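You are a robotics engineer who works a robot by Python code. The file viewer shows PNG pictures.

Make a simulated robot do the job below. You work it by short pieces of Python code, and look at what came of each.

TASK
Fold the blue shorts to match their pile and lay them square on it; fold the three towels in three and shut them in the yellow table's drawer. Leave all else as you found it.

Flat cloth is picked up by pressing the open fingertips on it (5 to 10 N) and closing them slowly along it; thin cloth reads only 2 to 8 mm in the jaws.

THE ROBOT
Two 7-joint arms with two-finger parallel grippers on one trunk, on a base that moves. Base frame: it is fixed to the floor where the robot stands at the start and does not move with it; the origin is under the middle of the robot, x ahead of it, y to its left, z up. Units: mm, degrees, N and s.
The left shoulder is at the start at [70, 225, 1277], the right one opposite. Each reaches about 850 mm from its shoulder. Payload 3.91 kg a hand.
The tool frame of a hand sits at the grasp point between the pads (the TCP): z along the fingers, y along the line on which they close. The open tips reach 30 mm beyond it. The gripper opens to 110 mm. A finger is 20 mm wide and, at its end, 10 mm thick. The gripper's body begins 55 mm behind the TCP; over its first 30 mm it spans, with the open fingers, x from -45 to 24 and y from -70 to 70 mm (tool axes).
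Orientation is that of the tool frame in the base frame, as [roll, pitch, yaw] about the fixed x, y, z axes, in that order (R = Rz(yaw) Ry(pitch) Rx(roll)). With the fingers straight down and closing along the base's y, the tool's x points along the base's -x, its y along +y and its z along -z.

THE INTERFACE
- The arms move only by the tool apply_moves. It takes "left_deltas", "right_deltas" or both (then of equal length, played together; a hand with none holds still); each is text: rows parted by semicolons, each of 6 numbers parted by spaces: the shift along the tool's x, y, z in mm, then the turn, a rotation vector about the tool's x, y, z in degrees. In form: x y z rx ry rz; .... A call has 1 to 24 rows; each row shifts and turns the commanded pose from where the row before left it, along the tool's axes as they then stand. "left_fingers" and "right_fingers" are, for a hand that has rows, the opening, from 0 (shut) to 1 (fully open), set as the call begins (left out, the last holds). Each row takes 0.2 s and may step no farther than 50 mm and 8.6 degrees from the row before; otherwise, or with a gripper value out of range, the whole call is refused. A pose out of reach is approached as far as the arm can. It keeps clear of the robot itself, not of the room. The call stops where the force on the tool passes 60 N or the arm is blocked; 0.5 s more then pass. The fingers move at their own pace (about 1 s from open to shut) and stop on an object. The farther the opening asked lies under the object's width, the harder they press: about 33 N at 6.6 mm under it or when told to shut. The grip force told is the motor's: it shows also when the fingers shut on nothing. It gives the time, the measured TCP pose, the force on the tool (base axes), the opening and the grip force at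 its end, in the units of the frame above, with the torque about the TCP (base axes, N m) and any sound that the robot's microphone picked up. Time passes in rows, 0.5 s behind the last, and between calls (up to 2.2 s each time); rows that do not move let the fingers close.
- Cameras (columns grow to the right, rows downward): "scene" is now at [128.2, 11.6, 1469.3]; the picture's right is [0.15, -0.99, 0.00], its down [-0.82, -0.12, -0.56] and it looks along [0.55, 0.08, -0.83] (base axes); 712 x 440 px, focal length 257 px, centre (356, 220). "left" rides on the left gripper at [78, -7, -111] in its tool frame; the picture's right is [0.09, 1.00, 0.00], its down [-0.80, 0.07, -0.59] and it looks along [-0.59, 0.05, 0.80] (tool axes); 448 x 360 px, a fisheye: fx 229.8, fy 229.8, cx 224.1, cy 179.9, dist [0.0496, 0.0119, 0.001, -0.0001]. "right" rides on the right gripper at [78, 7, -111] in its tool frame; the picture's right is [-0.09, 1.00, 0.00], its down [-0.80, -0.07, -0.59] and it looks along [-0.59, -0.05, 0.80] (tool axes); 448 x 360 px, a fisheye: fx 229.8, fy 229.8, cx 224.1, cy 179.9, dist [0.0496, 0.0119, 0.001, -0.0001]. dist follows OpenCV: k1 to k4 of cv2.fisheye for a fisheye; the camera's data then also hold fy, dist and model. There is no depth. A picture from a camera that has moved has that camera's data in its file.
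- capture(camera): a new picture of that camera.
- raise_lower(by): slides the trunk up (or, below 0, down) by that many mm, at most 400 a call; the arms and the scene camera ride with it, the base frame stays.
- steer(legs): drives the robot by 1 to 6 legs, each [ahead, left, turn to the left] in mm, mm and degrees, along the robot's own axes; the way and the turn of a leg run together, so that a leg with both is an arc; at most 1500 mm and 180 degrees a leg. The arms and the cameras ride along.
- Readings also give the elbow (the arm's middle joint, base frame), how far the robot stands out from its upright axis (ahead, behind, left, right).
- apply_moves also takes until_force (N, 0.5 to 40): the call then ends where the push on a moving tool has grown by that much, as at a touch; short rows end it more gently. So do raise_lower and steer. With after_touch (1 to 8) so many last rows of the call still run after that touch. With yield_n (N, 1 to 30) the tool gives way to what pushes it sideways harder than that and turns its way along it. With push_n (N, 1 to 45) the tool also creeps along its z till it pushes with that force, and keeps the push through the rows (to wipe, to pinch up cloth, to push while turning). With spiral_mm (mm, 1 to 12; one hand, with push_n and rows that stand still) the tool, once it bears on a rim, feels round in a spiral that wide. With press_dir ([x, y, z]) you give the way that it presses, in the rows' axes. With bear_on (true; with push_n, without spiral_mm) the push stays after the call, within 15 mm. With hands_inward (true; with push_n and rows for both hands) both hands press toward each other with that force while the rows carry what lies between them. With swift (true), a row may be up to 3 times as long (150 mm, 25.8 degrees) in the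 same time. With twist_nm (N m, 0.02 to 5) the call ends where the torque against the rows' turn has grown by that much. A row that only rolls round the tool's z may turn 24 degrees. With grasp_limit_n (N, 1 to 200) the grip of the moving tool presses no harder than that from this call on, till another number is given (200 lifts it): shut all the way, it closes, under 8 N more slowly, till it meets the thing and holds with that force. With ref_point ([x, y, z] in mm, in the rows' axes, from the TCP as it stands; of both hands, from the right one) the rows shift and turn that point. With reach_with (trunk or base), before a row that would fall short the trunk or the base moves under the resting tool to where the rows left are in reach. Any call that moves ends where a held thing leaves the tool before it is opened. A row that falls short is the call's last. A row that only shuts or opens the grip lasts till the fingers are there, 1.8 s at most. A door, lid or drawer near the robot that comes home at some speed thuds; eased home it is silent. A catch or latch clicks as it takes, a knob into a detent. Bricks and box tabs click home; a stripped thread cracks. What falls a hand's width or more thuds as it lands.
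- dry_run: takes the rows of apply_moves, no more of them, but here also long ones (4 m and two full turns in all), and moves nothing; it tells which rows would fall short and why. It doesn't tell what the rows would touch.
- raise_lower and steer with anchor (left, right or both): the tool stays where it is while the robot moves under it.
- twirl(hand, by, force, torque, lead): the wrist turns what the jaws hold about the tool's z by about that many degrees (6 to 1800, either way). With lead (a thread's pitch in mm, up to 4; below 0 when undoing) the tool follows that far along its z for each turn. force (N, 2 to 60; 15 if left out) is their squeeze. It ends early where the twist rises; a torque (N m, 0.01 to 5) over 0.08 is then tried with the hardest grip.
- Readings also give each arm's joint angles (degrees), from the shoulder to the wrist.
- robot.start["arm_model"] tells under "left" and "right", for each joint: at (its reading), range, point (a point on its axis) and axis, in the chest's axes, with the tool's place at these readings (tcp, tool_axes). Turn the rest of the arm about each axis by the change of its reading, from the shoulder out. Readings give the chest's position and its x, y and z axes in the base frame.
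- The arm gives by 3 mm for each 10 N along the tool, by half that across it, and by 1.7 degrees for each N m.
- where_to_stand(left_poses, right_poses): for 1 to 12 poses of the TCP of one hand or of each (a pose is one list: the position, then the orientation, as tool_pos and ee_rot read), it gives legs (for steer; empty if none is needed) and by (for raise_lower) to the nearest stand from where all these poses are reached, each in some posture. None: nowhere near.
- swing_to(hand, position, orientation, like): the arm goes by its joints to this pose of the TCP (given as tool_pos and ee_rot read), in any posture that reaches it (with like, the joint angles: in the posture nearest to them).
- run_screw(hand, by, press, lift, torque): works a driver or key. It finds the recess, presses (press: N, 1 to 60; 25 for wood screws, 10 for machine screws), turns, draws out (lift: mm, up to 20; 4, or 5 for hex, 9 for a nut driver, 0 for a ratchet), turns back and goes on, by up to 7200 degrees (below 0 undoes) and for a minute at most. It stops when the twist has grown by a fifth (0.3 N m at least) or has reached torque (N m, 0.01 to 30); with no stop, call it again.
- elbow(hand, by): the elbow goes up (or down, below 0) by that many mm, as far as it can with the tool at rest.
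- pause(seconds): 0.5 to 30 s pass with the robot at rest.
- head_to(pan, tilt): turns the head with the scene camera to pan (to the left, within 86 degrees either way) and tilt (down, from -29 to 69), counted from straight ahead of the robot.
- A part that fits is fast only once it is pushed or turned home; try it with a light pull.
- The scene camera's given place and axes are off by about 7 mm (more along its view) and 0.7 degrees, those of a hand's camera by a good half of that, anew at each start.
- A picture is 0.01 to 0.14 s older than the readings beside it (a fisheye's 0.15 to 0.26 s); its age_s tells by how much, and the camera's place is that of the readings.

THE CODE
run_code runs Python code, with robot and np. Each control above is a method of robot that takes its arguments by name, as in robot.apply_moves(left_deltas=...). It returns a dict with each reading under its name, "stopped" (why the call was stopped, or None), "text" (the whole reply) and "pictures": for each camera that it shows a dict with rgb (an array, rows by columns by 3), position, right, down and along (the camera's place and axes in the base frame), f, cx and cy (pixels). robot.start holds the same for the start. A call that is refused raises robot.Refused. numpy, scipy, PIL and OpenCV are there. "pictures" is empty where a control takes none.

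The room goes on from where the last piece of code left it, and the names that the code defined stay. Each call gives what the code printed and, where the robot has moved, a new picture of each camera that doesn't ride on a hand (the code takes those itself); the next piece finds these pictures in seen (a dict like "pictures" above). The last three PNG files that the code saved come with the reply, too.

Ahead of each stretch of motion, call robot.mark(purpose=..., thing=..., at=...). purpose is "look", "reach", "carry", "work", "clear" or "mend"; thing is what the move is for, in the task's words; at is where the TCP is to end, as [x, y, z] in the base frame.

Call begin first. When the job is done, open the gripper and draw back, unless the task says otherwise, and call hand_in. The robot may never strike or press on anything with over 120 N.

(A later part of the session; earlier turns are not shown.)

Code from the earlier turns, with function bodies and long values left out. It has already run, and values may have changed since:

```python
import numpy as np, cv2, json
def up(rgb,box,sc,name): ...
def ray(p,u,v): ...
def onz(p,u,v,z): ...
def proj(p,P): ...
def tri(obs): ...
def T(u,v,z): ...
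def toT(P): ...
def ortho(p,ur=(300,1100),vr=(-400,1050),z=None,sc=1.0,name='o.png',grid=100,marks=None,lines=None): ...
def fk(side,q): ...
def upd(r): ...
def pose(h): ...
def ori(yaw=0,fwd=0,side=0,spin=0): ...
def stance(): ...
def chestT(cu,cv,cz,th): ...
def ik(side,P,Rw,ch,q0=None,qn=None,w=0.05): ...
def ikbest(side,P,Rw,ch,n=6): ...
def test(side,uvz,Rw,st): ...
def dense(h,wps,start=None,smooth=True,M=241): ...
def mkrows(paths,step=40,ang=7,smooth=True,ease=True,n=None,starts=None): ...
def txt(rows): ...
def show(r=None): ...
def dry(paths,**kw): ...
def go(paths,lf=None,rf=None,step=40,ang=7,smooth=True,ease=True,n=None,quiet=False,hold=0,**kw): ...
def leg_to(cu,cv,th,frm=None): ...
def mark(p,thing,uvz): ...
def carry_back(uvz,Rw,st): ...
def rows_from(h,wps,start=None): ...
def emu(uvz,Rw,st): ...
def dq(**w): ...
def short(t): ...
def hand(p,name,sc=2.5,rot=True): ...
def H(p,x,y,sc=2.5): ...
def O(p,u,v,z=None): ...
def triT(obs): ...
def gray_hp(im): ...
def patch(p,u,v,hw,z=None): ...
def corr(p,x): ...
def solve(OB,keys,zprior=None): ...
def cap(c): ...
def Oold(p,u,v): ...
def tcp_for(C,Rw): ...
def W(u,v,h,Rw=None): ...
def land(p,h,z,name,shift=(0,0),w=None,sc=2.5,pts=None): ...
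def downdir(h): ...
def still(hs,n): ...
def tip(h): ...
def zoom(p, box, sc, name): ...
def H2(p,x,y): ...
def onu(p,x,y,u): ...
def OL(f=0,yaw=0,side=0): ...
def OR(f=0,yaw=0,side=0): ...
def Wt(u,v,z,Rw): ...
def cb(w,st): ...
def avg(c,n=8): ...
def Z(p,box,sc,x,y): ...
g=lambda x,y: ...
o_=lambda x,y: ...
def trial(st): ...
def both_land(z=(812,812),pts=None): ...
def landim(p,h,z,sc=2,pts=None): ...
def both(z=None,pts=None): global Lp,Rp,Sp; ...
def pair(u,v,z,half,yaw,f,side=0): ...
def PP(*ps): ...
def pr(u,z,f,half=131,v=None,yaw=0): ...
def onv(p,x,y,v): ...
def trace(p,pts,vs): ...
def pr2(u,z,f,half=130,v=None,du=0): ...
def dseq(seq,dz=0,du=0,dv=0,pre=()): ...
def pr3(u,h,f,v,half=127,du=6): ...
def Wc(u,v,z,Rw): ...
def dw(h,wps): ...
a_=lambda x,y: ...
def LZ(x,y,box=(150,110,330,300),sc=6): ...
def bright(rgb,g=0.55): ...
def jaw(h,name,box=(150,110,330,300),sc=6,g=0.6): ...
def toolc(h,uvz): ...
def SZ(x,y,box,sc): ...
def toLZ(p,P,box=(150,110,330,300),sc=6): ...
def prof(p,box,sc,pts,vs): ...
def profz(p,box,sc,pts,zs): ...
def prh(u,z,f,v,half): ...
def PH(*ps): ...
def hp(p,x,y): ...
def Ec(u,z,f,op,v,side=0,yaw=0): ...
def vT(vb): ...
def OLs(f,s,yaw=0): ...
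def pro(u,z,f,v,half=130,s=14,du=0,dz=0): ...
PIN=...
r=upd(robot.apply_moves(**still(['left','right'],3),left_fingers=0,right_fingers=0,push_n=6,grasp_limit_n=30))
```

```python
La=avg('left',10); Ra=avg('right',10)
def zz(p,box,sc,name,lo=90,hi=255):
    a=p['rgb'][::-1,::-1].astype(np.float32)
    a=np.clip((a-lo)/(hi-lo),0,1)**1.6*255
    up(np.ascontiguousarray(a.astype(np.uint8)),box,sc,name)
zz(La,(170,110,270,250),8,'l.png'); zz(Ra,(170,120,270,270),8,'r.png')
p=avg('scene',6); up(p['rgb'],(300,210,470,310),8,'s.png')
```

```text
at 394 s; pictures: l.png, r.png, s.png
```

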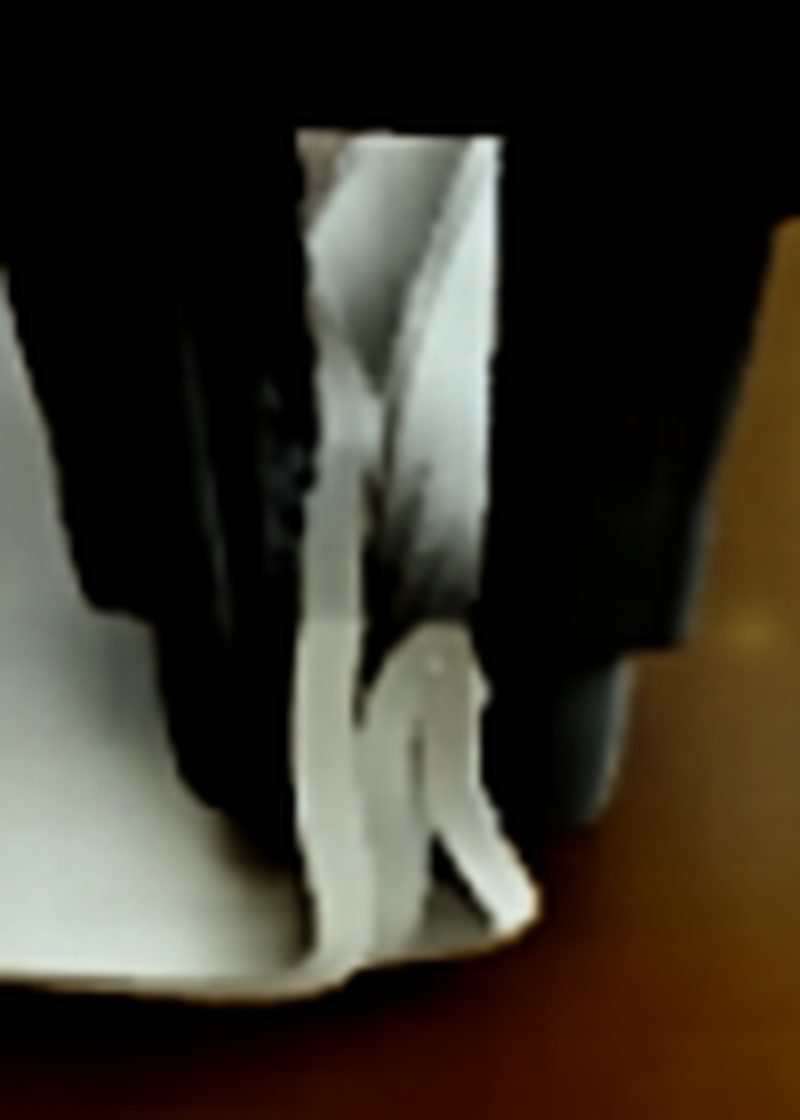

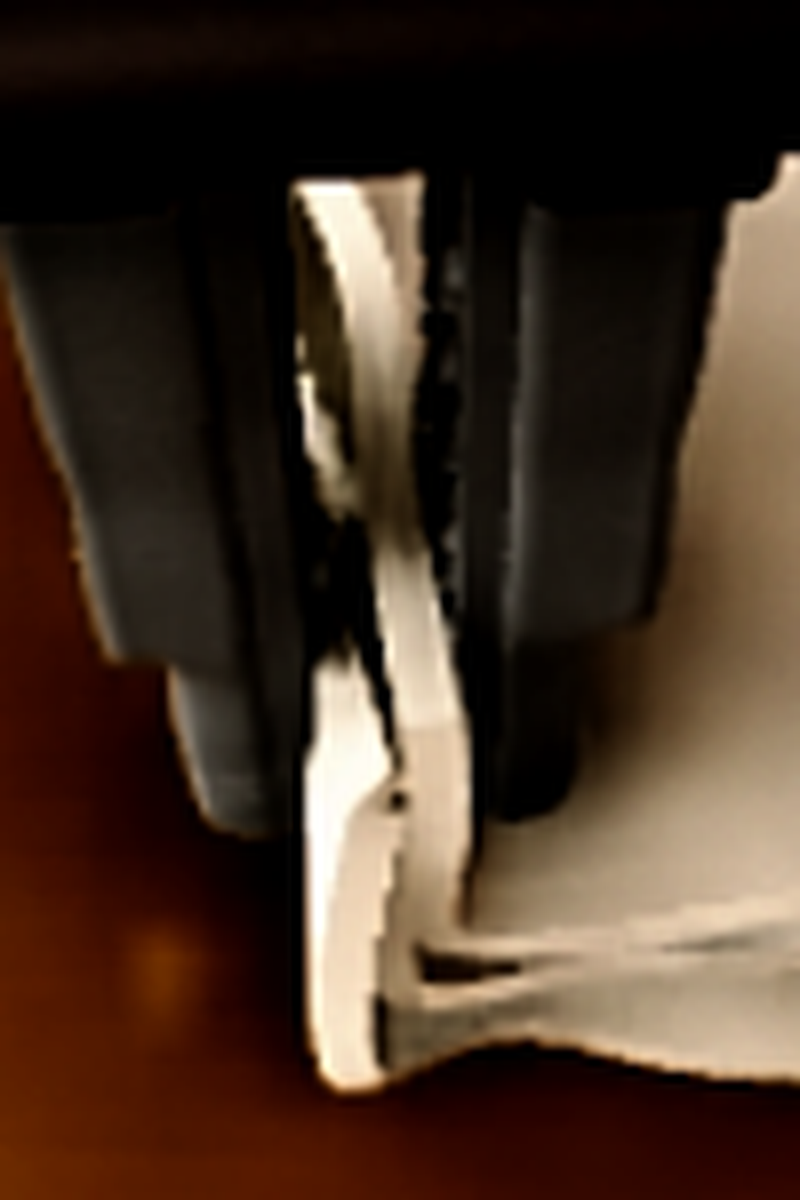

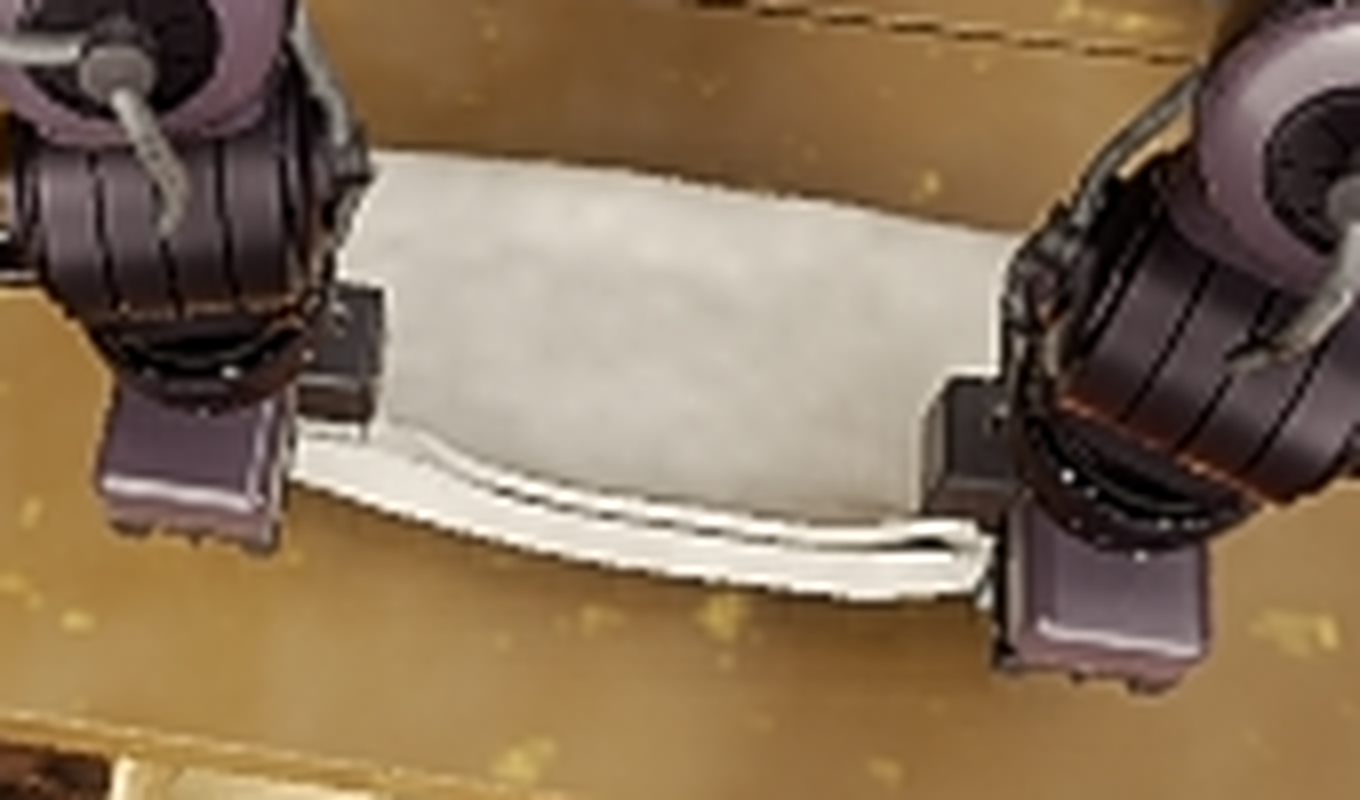

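```python
vc=201.5; hf=122
LIFT=PH(prh(447,850,13,vc,hf),prh(468,925,29,vc+6,hf),prh(492,992,45,vc+14,hf))
d=dry(LIFT,step=22)
L1=PH(prh(445,830,9,vc,hf),prh(449,862,15,vc+1,hf))
mark('carry','folded white towel',(441,202,891))
r=go(L1,n=5)
La=jaw('left','l.png',(60,120,330,330),4); Ra=jaw('right','r.png',(120,130,390,340),4)
```

```text
dry 10 every row is in reach
left [440.8 326.4 888.3] z [ 0.25  0.   -0.97] y [0.97 0.   0.25] F [ 1.2 -1.2 -1.1] w 11.5 g 21.9 q [88, 34, -112, 122, -70, -28, 86] el [ 385.  598. 1241.]
right [441.5  79.6 888. ] z [ 0.25 -0.   -0.97] y [-0.97 -0.01 -0.25] F [ 0.3  0.5 -1.3] w 8.1 g 32.4 q [81, 44, -104, 123, -73, -31, 77] el [ 354. -199. 1215.]
chest [  61.9  219.6 1254.7] th -0.0 t 395.9
left joints allow a turn about the tool's z of: [270.0, -90.0] | right joints allow a turn about the tool's z of: [100.0, -260.0]
at 396 s; pictures: scene, l.png, r.png
```

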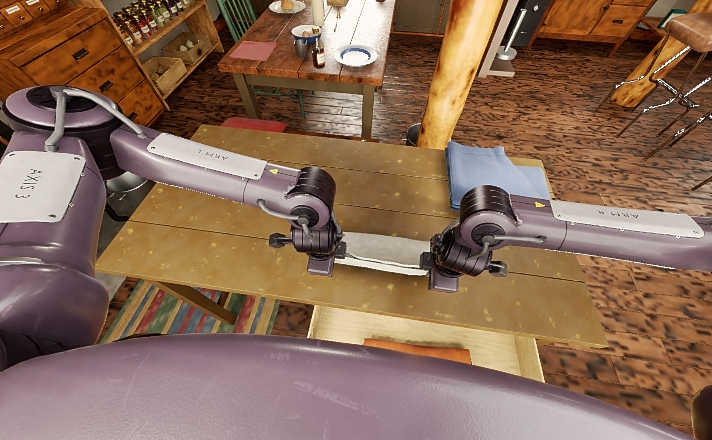

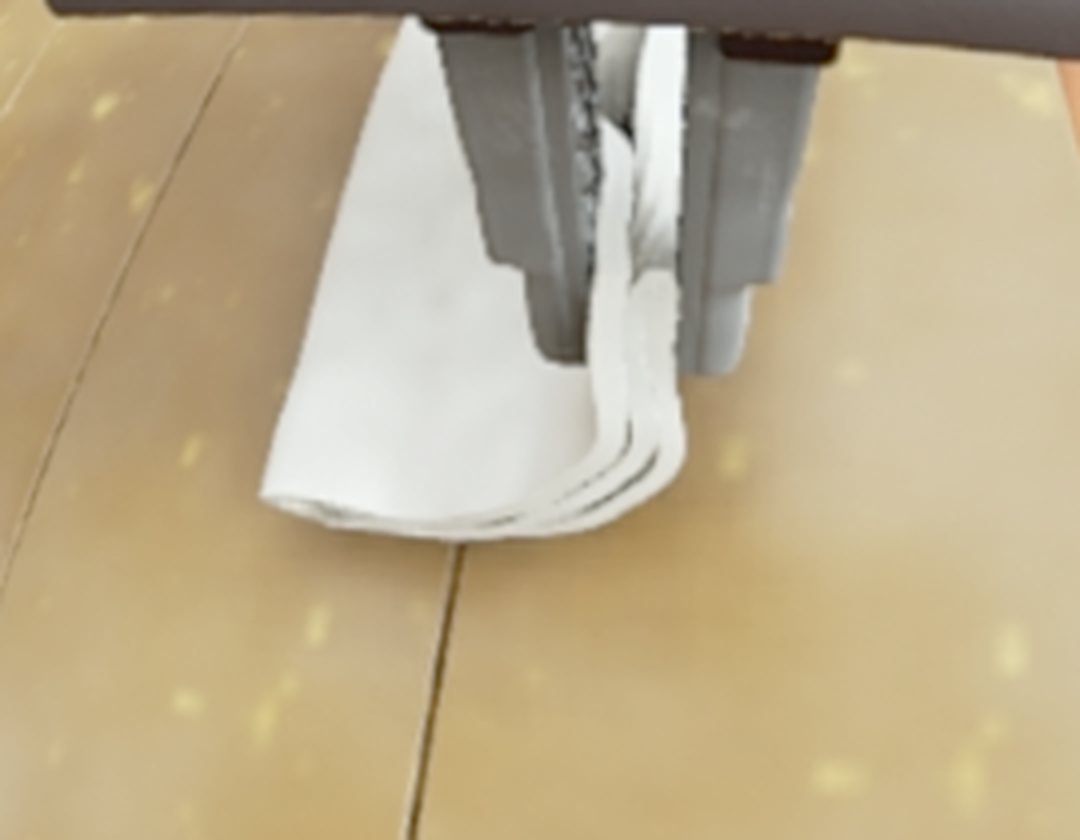

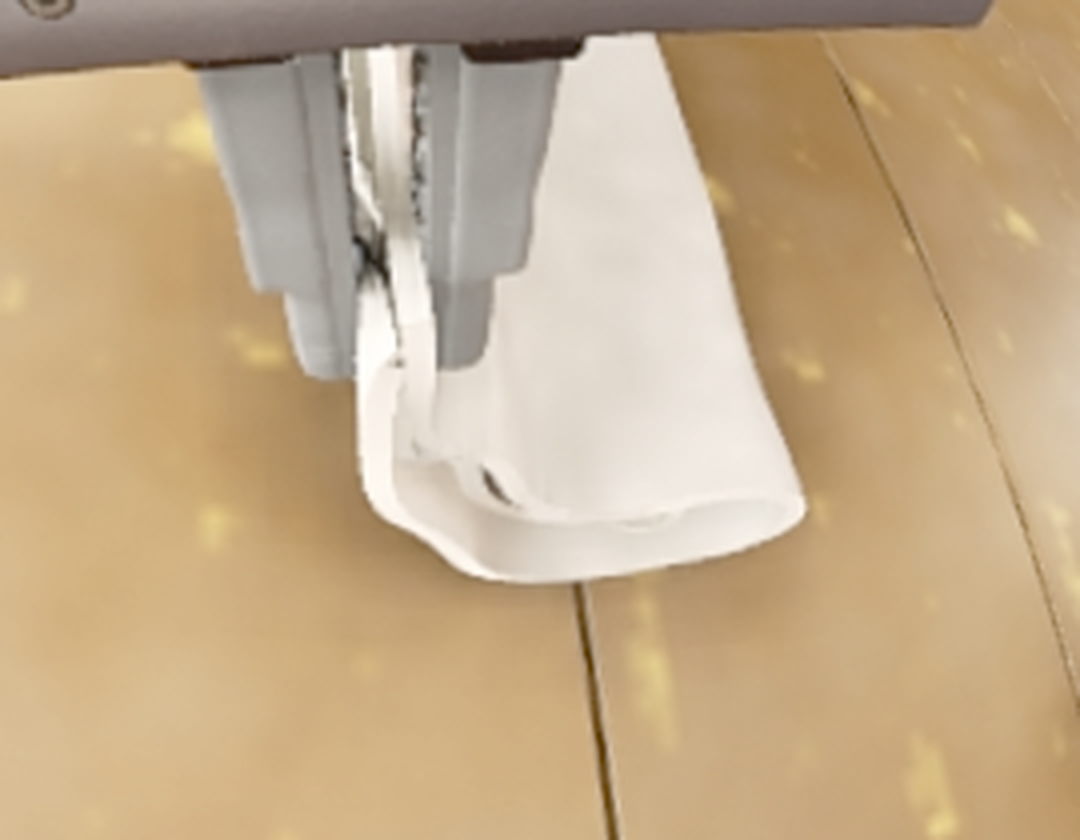

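```python
r=upd(robot.apply_moves(**still(['left'],1),left_fingers=0,grasp_limit_n=200)); show(r)
La=jaw('left','l.png',(60,120,330,330),4)
```

```text
left [441.3 325.7 887.8] z [ 0.26  0.   -0.97] y [0.97 0.   0.26] F [ 1.3 -1.  -0.5] w 11.5 g 22.5 q [88, 34, -112, 122, -70, -28, 86] el [ 386.  597. 1240.]
right [441.2  79.3 887.8] z [ 0.25 -0.   -0.97] y [-0.97 -0.01 -0.25] F [ 0.2  0.3 -1.2] w 8.1 g 32.2 q [81, 44, -104, 123, -73, -31, 77] el [ 354. -199. 1215.]
chest [  61.8  219.3 1254.7] th -0.0 t 396.2
left joints allow a turn about the tool's z of: [270.0, -90.0]
at 396 s; pictures: scene, l.png
```

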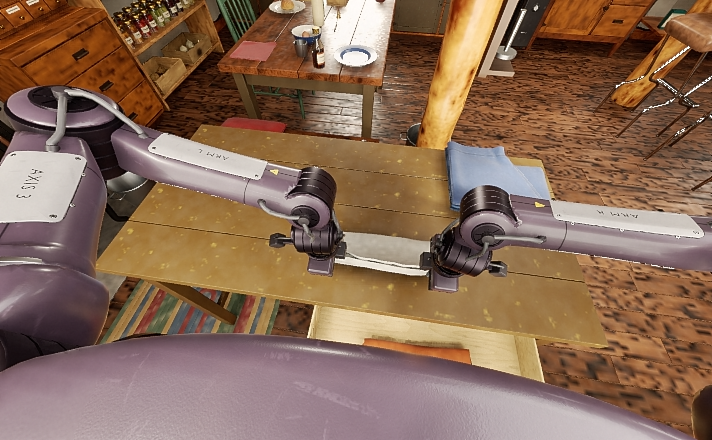

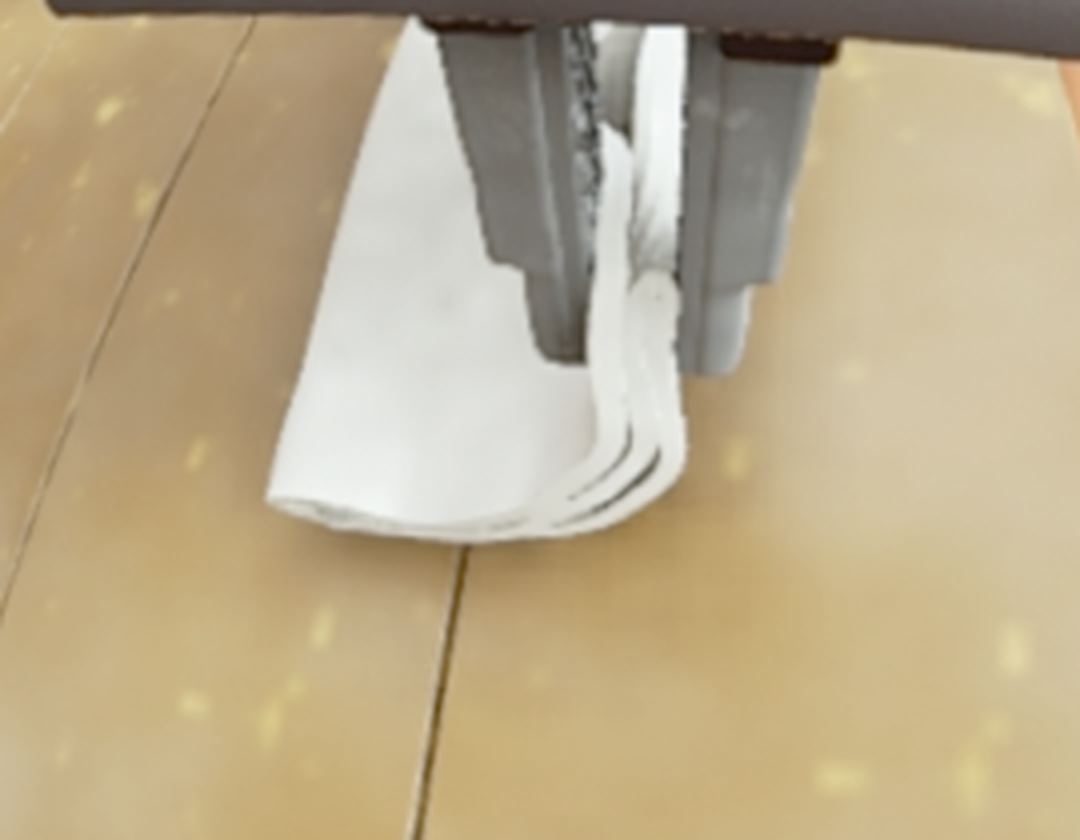

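```python
r=robot.capture(camera='left')
print({k:v for k,v in r.items() if k not in('pictures',)})
```

```text
{'stopped': None, 'text': 'taken', 'taken': ''}
at 396 s; pictures: none, as the robot has not moved
```

```python
r=upd(robot.pause(seconds=0.5)); show(r); print(r['text'])
```

```text
left [441.3 325.7 887.7] z [ 0.25  0.   -0.97] y [0.97 0.   0.25] F [ 1.2 -1.  -0.6] w 11.5 g 22.3 q [88, 34, -112, 122, -70, -28, 86] el [ 386.  597. 1240.]
right [441.2  79.3 887.7] z [ 0.25 -0.   -0.97] y [-0.97 -0.01 -0.25] F [ 0.2  0.3 -1.2] w 8.1 g 32.5 q [81, 44, -104, 123, -73, -31, 77] el [ 354. -199. 1215.]
chest [  61.8  219.3 1254.7] th -0.0 t 396.7
clock: 396.7
left_tool_pos: [393.9, 381.7, 887.7]
left_ee_rot: [165.3, -0.2, 97.8]
left_contact_force: [1.3, -0.8, -0.6]
left_mean force: [1.33, -0.8, -0.6]
left_torque: [-0.16, -0.02, -0.13]
left_grip_width: 11.5
left_gripper_force: 22.3
left_joint angles: [88.4, 34.0, -111.7, 121.5, -70.2, -27.7, 85.5]
left_elbow: [303.0, 643.0, 1240.0]
right_tool_pos: [426.7, 137.5, 887.7]
right_ee_rot: [-165.5, -0.3, -82.1]
right_contact_force: [0.2, 0.3, -1.2]
right_mean force: [0.19, 0.28, -1.24]
right_torque: [0.3, 0.02, -0.02]
right_grip_width: 8.1
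right_gripper_force: 32.5
right_joint angles: [81.1, 43.8, -104.0, 123.4, -73.3, -30.8, 76.9]
right_elbow: [377.0, -150.0, 1215.0]
trunk travel left (down, up): [-750.0, 190.0]
robot x, y, heading: [28.1, 224.1, 7.8]
stands out: [430.0, 260.0, 450.0, 490.0]
chest position: [32.0, 225.6, 1254.7]
chest axes: [[0.9911, 0.1332, -0.0039], [-0.1332, 0.9911, 0.0002], [0.0039, 0.0003, 1.0]]
head pan, tilt: [8.5, 56.1]
at 397 s; pictures: scene
```

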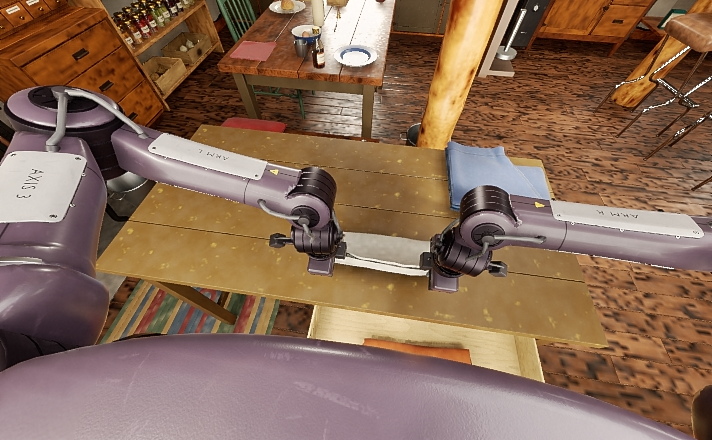

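```python
L2=PH(prh(468,925,29,vc+5,hf),prh(492,992,45,vc+12,hf))
mark('carry','folded white towel',(471,213,1013))
r=go(L2,n=8)
La=jaw('left','l.png',(60,120,330,350),4); Ra=jaw('right','r.png',(120,130,390,360),4)
```

```text
left [ 471.   336.  1013.6] z [ 0.71  0.   -0.71] y [ 0.71 -0.    0.71] F [ 1.7 -0.6 -2.2] w 8.7 g 13.5 q [118, 23, -124, 140, -75, -41, 116] el [ 383.  547. 1376.]
right [ 470.2   91.  1013.8] z [ 0.71  0.01 -0.7 ] y [-0.7   0.   -0.71] F [-0.  -0.2 -2.8] w 8.1 g 32.0 q [115, 29, -123, 141, -76, -44, 112] el [ 377. -135. 1360.]
chest [  61.4  219.5 1254.9] th -0.0 t 398.8
left joints allow a turn about the tool's z of: [300.0, -60.0] | right joints allow a turn about the tool's z of: [60.0, -300.0]
at 399 s; pictures: scene, l.png, r.png
```

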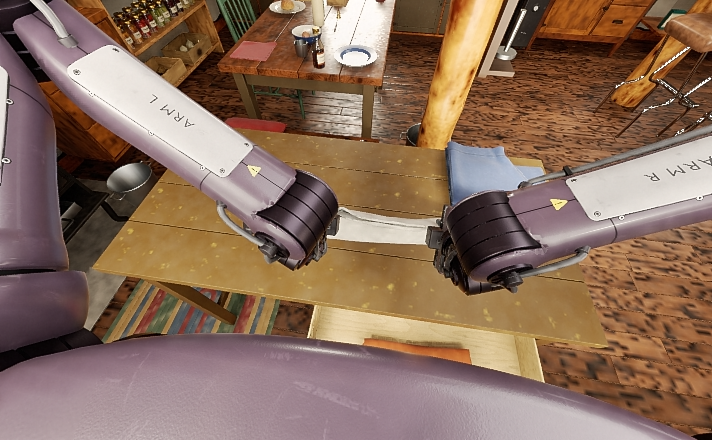

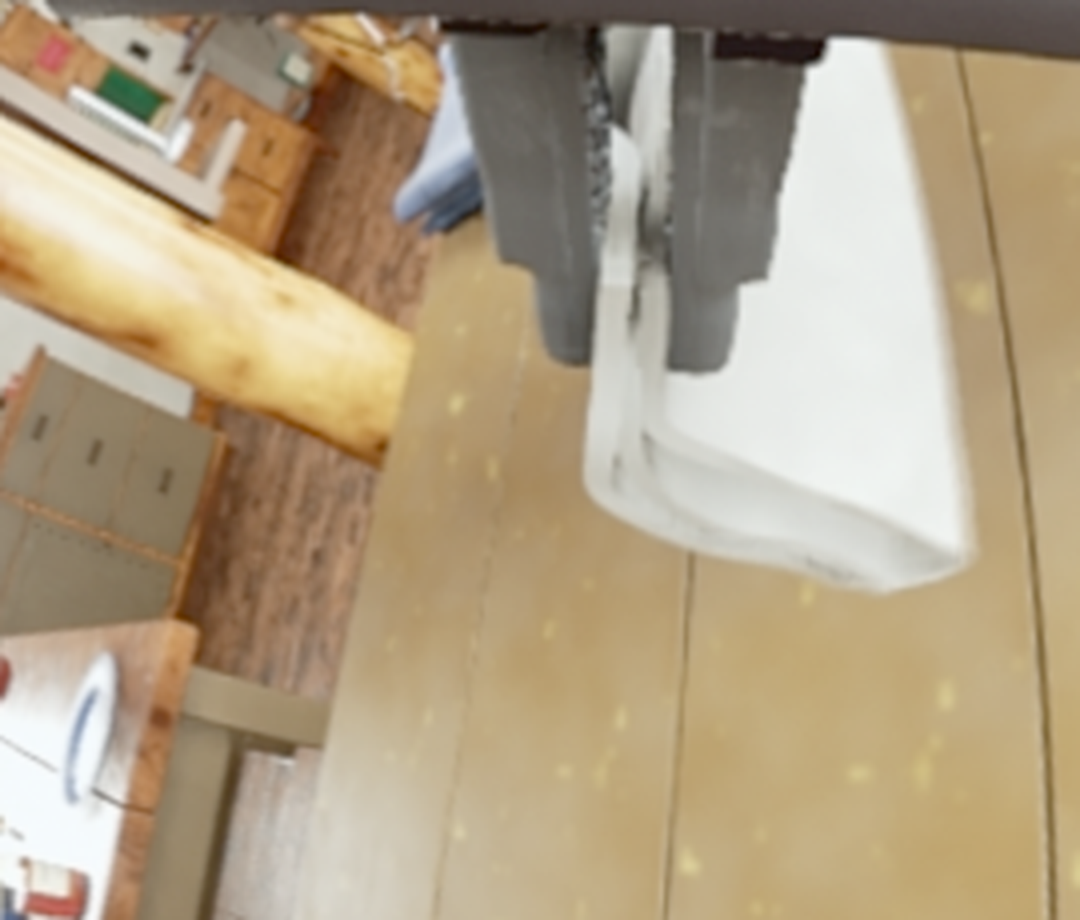

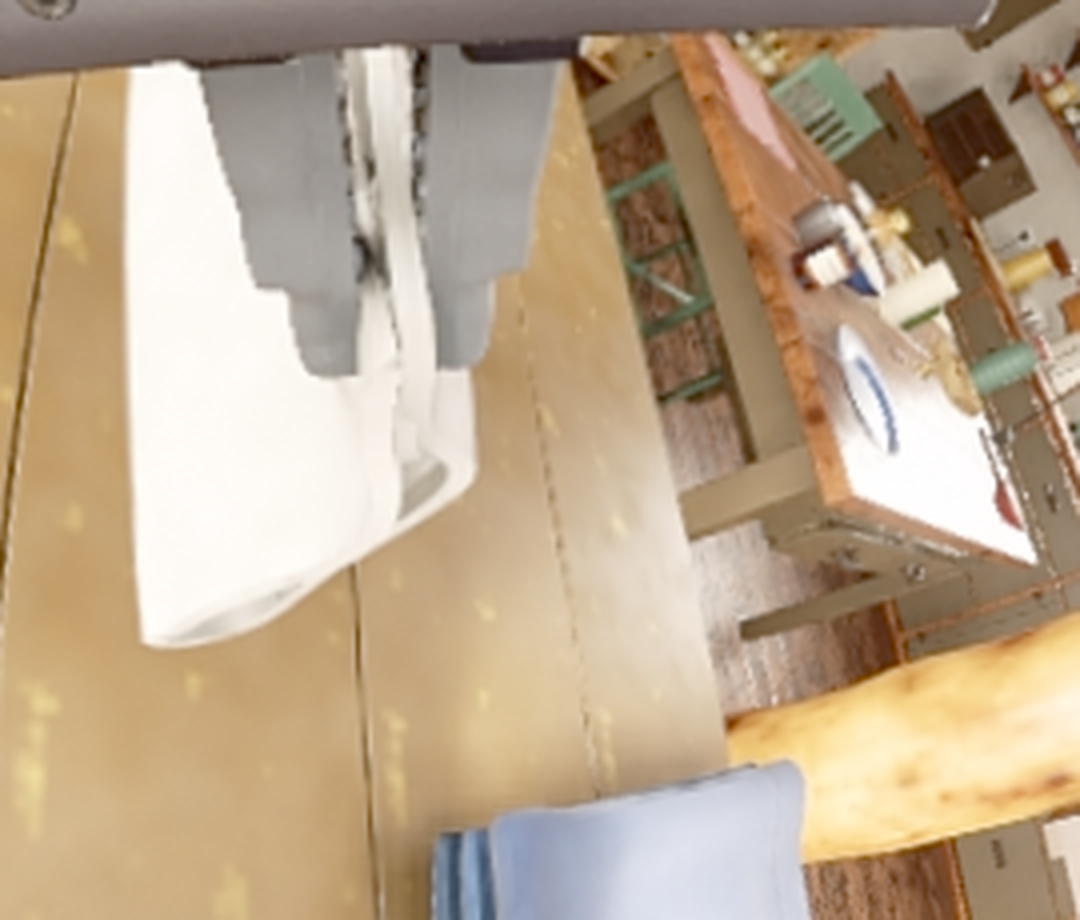

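```python
lg=leg_to(-132,66,0); print(lg)
mark('carry','folded white towel',(278,60,1013))
r=upd(robot.steer(legs=[list(map(float,lg))])); show(r)
print(tip('left'),tip('right'))
p=avg('scene',5); up(p['rgb'],(220,170,560,400),4,'s.png')
both()
```

```text
[-193.4, -153.5, 0.02]
left [ 275.5  181.7 1013.6] z [ 0.71  0.   -0.71] y [ 0.71 -0.    0.71] F [ 2.4 -0.8 -1.7] w 8.7 g 13.2 q [117, 23, -124, 140, -75, -41, 116] el [ 188.  392. 1375.]
right [ 275.3  -62.7 1013.9] z [ 0.71  0.01 -0.7 ] y [-0.7   0.   -0.71] F [-0.3 -0.5 -1.7] w 8.1 g 32.4 q [115, 28, -122, 141, -76, -44, 112] el [ 183. -288. 1360.]
chest [-133.9   65.  1254.9] th 0.0 t 401.7
[296.68587401 181.7018526  992.34983723] [296.65457214 -62.54499437 992.83569716]
at 402 s; pictures: scene, s.png, h.png
```

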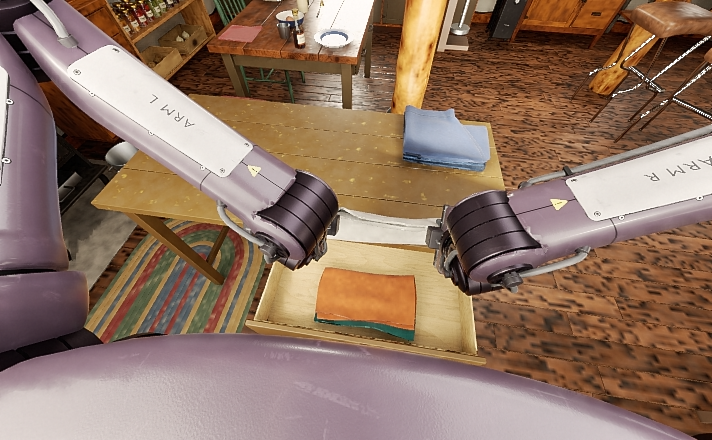

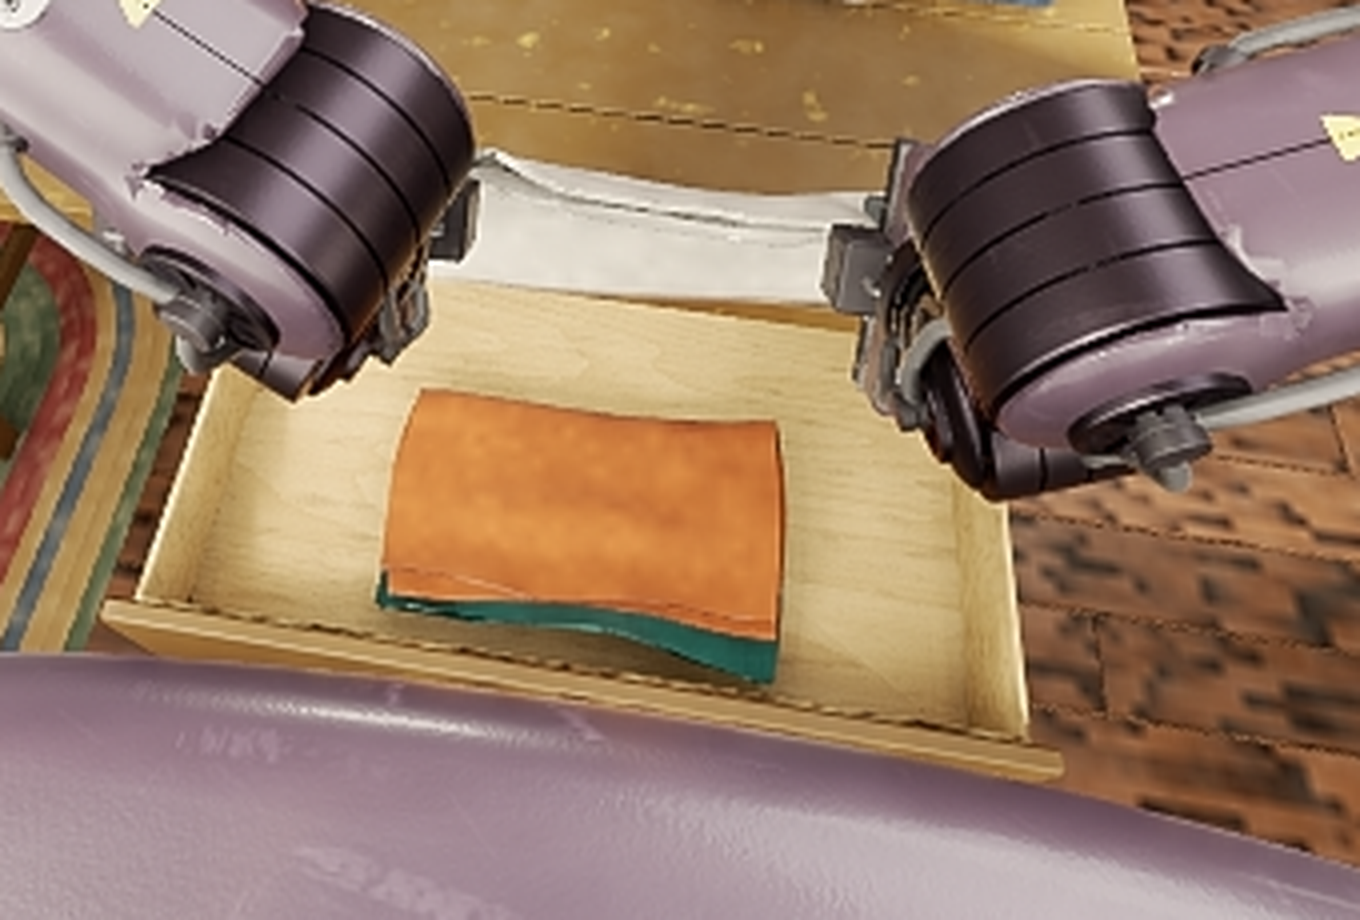

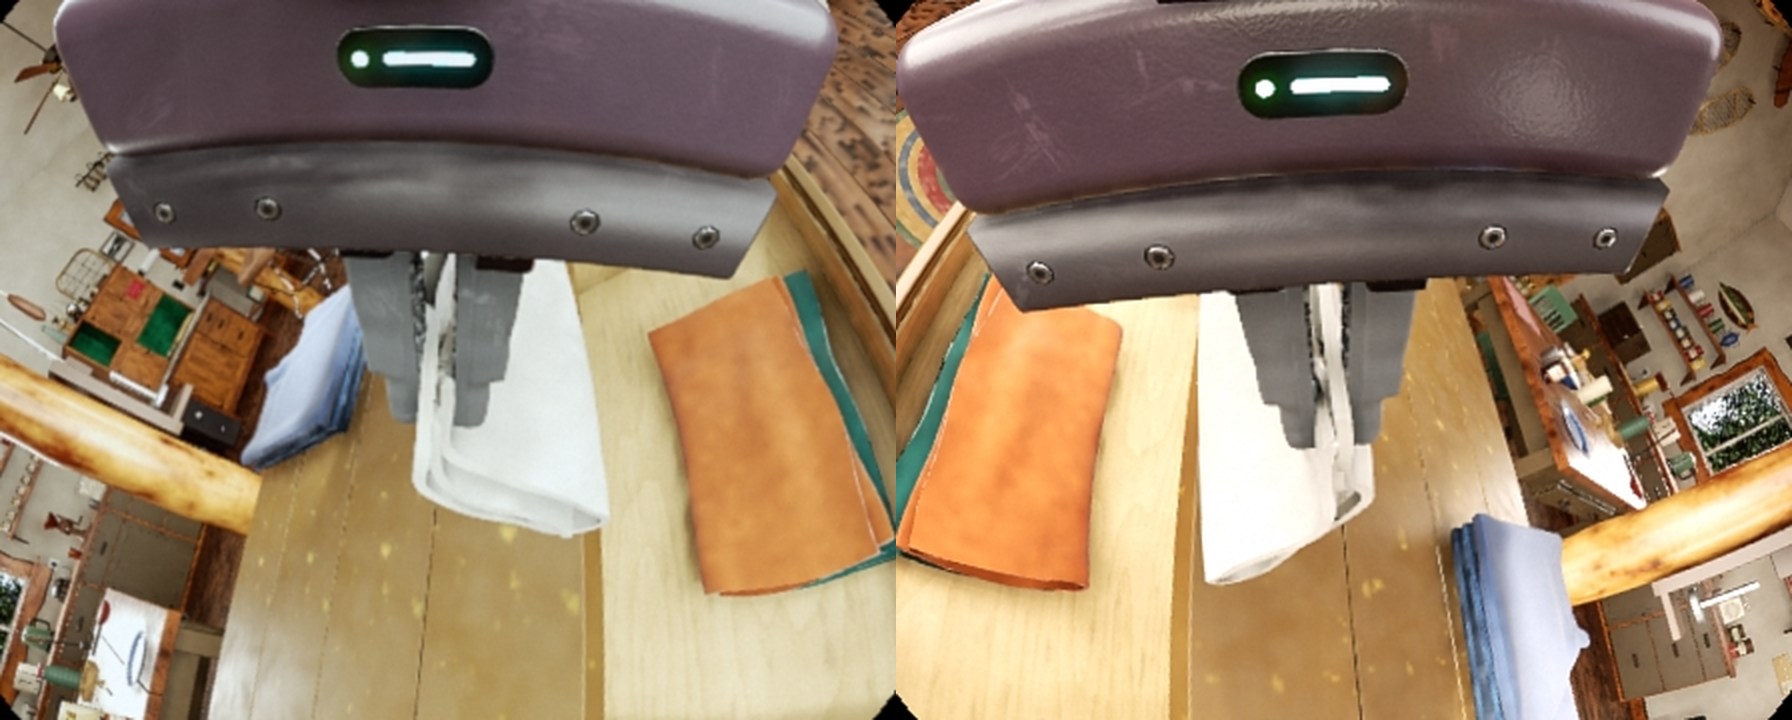

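```python
Lh=avg('left',5); Rh_=avg('right',5); Sp=avg('scene',5)
up(np.ascontiguousarray(Lh['rgb'][::-1,::-1]),(190,110,448,320),5,'l.png')
up(np.ascontiguousarray(Rh_['rgb'][::-1,::-1]),(0,110,258,320),5,'r.png')
up(Sp['rgb'],(290,190,450,350),7,'s.png')
```

```text
at 403 s; pictures: l.png, r.png, s.png
```

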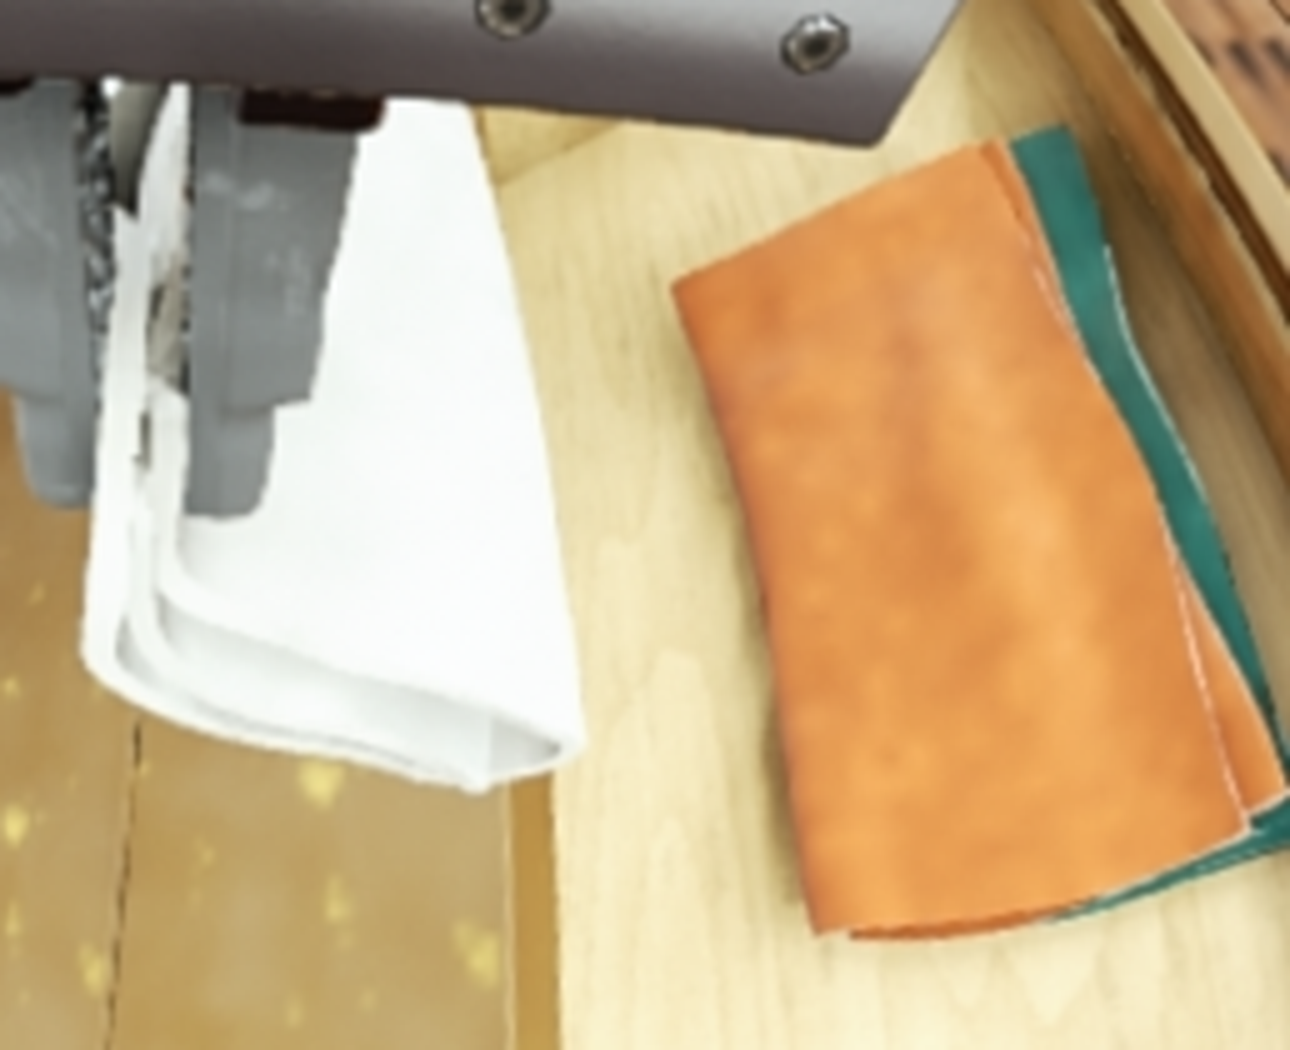

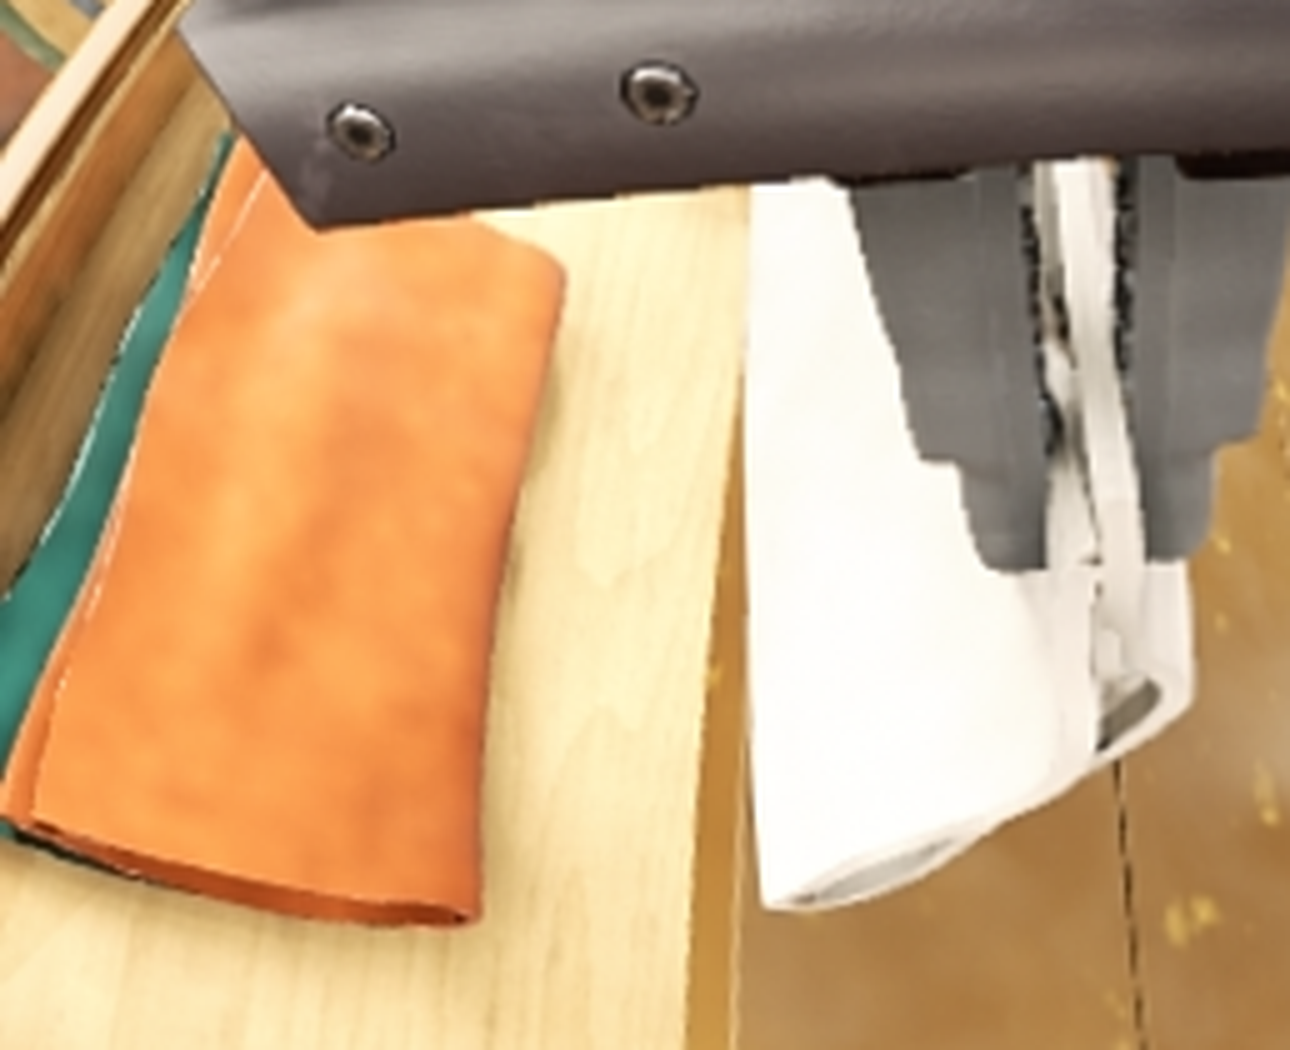

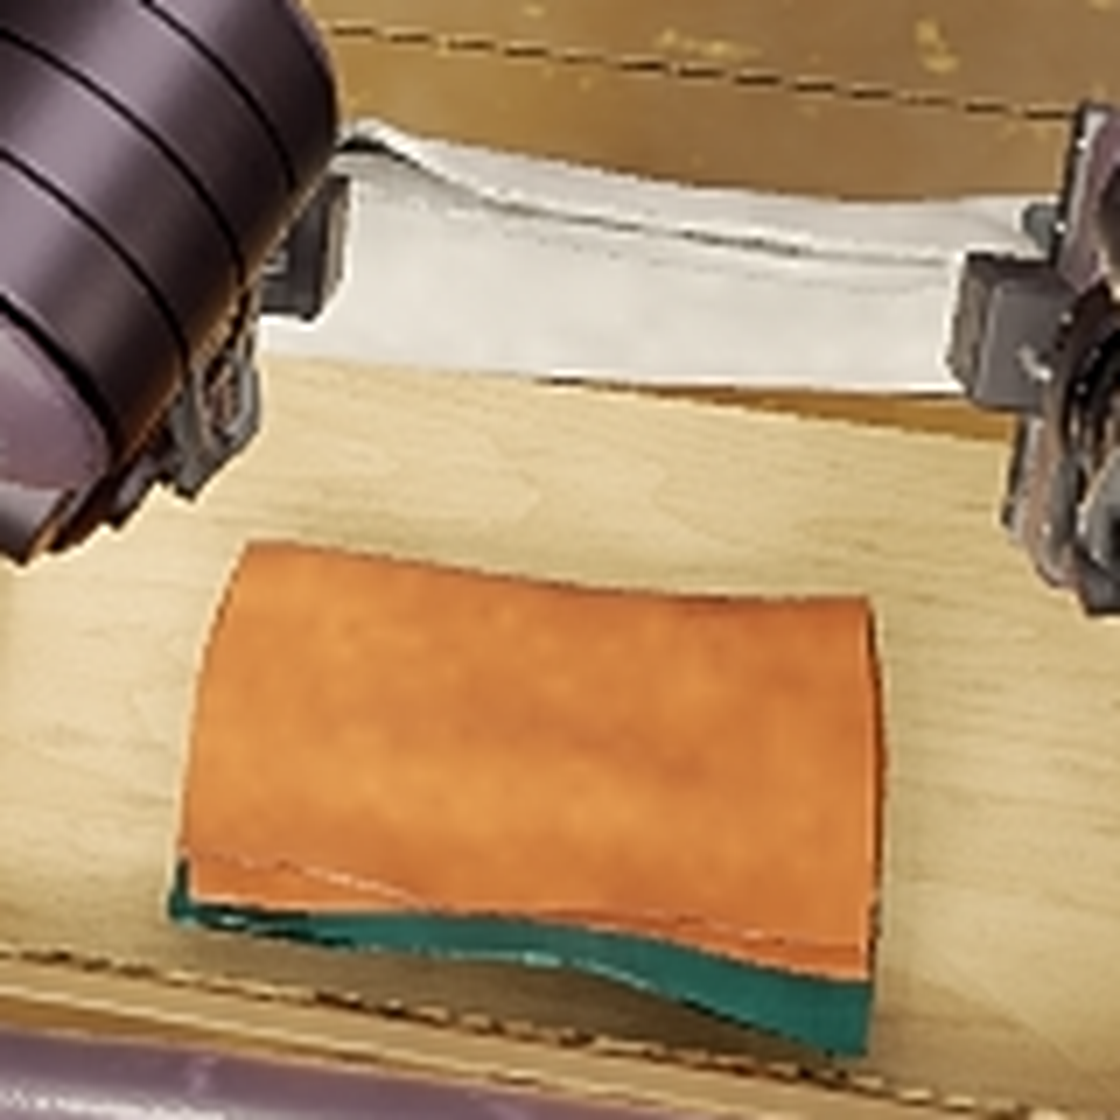

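```python
bl=(190,110,448,320); br=(0,110,258,320); bs=(290,190,450,350)
Lq=lambda x,y:(Lh,)+LZ(x,y,bl,5); Rq=lambda x,y:(Rh_,)+LZ(x,y,br,5); Sq=lambda x,y:(Sp,)+SZ(x,y,bs,7)
print('orange far-left',triT([Lq(818,935),Rq(563,265),Sq(248,545)]))
print('orange far-right',triT([Lq(672,288),Rq(480,918),Sq(870,598)]))
print('orange flap near-right',triT([Lq(985,145),Rq(35,818),Sq(866,948)]))
print('orange flap near-left',triT([Lq(1248,828),Sq(185,855)]))
print('orange nose right',triT([Lq(1005,140),Rq(0,812),Sq(866,980)]))
print('orange nose left',triT([Lq(1288,790),Sq(190,900)]))
print('green near-right',triT([Lq(1065,125),Sq(865,1055)]))
print('white low left', toT(onv(*Lq(580,750),206)) if True else 0)
print('white low right', toT(onv(*Rq(765,905),-86)))
```

```text
orange far-left (array([302. , 215.8, 665.5]), [2.0, 5.1, 4.6])
orange far-right (array([317.7, -71.7, 666.5]), [1.0, 5.4, 6.1])
orange flap near-right (array([165.2, -73.1, 667.2]), [2.6, 4.1, 5.6])
orange flap near-left (array([161.3, 212.9, 681.6]), [0.1, 0.1])
orange nose right (array([154.7, -74.1, 663. ]), [1.1, 4.1, 4.9])
orange nose left (array([145.6, 206.1, 679.1]), [1.3, 1.3])
green near-right (array([128.8, -70.5, 661.1]), [1.5, 1.5])
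white low left [301.43679434 167.26452722 907.1819059 ]
white low right [ 322.36232298 -130.18960337  827.86821049]
at 403 s; pictures: none, as the robot has not moved
```

```python
for v in (200,206,212): print('L',v,onv(*Lq(580,750),v).round(0), onv(*Lq(480,790),v).round(0), onv(*Lq(90,665),v).round(0))
for v in (-82,-86,-92): print('R',v,onv(*Rq(765,905),v).round(0), onv(*Rq(1190,695),v).round(0))
VD=71
P1=PH(prh(298,925,45,VD-4,hf),prh(302,862,45,VD,hf),prh(308,826,45,VD,hf))
P12=PH(prh(298,925,45,VD-4,hf),prh(302,862,45,VD,hf),prh(308,822,45,VD,hf),prh(304,803,43,VD,hf),prh(278,789,36,VD,hf),prh(248,762,24,VD,hf),prh(220,730,11,VD,hf),prh(198,702,2,VD,hf))
d=dry(P12,step=24)
```

```text
L 200 [285. 200. 889.] [315. 200. 876.] [327. 200. 975.]
L 206 [276. 206. 907.] [304. 206. 895.] [314. 206. 986.]
L 212 [268. 212. 926.] [292. 212. 915.] [302. 212. 996.]
R -82 [348. -82. 808.] [315. -82. 987.]
R -86 [337. -86. 828.] [306. -86. 995.]
R -92 [320. -92. 858.] [ 292.  -92. 1005.]
dry 15 every row is in reach
at 403 s; pictures: scene
```

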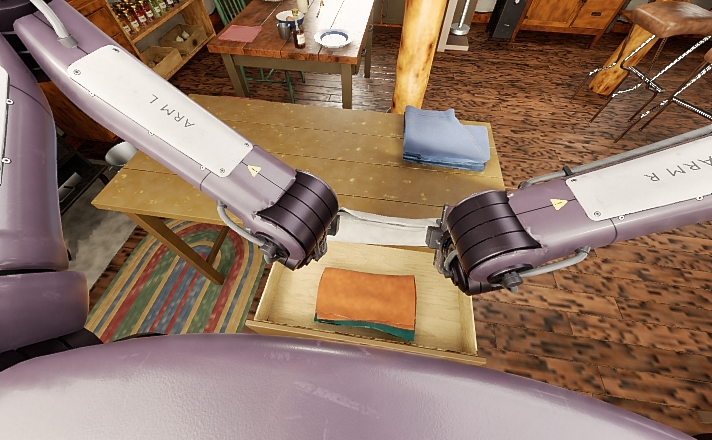

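```python
P1=PH(prh(298,925,45,VD-4,hf),prh(303,862,45,VD,hf),prh(312,820,45,VD,hf))
mark('carry','folded white towel',(291,VD,841))
r=go(P1,n=8)
print(tip('left'),tip('right'))
Lh=avg('left',5); Rh_=avg('right',5); Sp=avg('scene',5)
up(np.ascontiguousarray(Lh['rgb'][::-1,::-1]),(130,110,448,360),4,'l.png')
up(np.ascontiguousarray(Rh_['rgb'][::-1,::-1]),(0,110,318,360),4,'r.png')
up(Sp['rgb'],(290,190,450,350),7,'s.png')
```

```text
left [290.4 193.3 841.6] z [ 0.71  0.   -0.71] y [0.71 0.   0.71] F [ 1.2  0.7 -1.1] w 8.7 g 13.6 q [93, 24, -142, 119, -34, -64, 80] el [ 211.  400. 1253.]
right [290.4 -50.3 841. ] z [ 0.71 -0.   -0.71] y [-0.71 -0.   -0.71] F [-0.9 -0.4 -1.5] w 8.1 g 32.1 q [91, 22, -139, 118, -40, -65, 84] el [ 215. -258. 1246.]
chest [-133.2   65.3 1255.1] th 0.0 t 405.4
left joints allow a turn about the tool's z of: [260.0, -280.0] | right joints allow a turn about the tool's z of: [280.0, -270.0]
[311.60652494 193.35628156 820.38682887] [311.59700289 -50.332724   819.7869258 ]
at 406 s; pictures: scene, l.png, r.png, s.png
```

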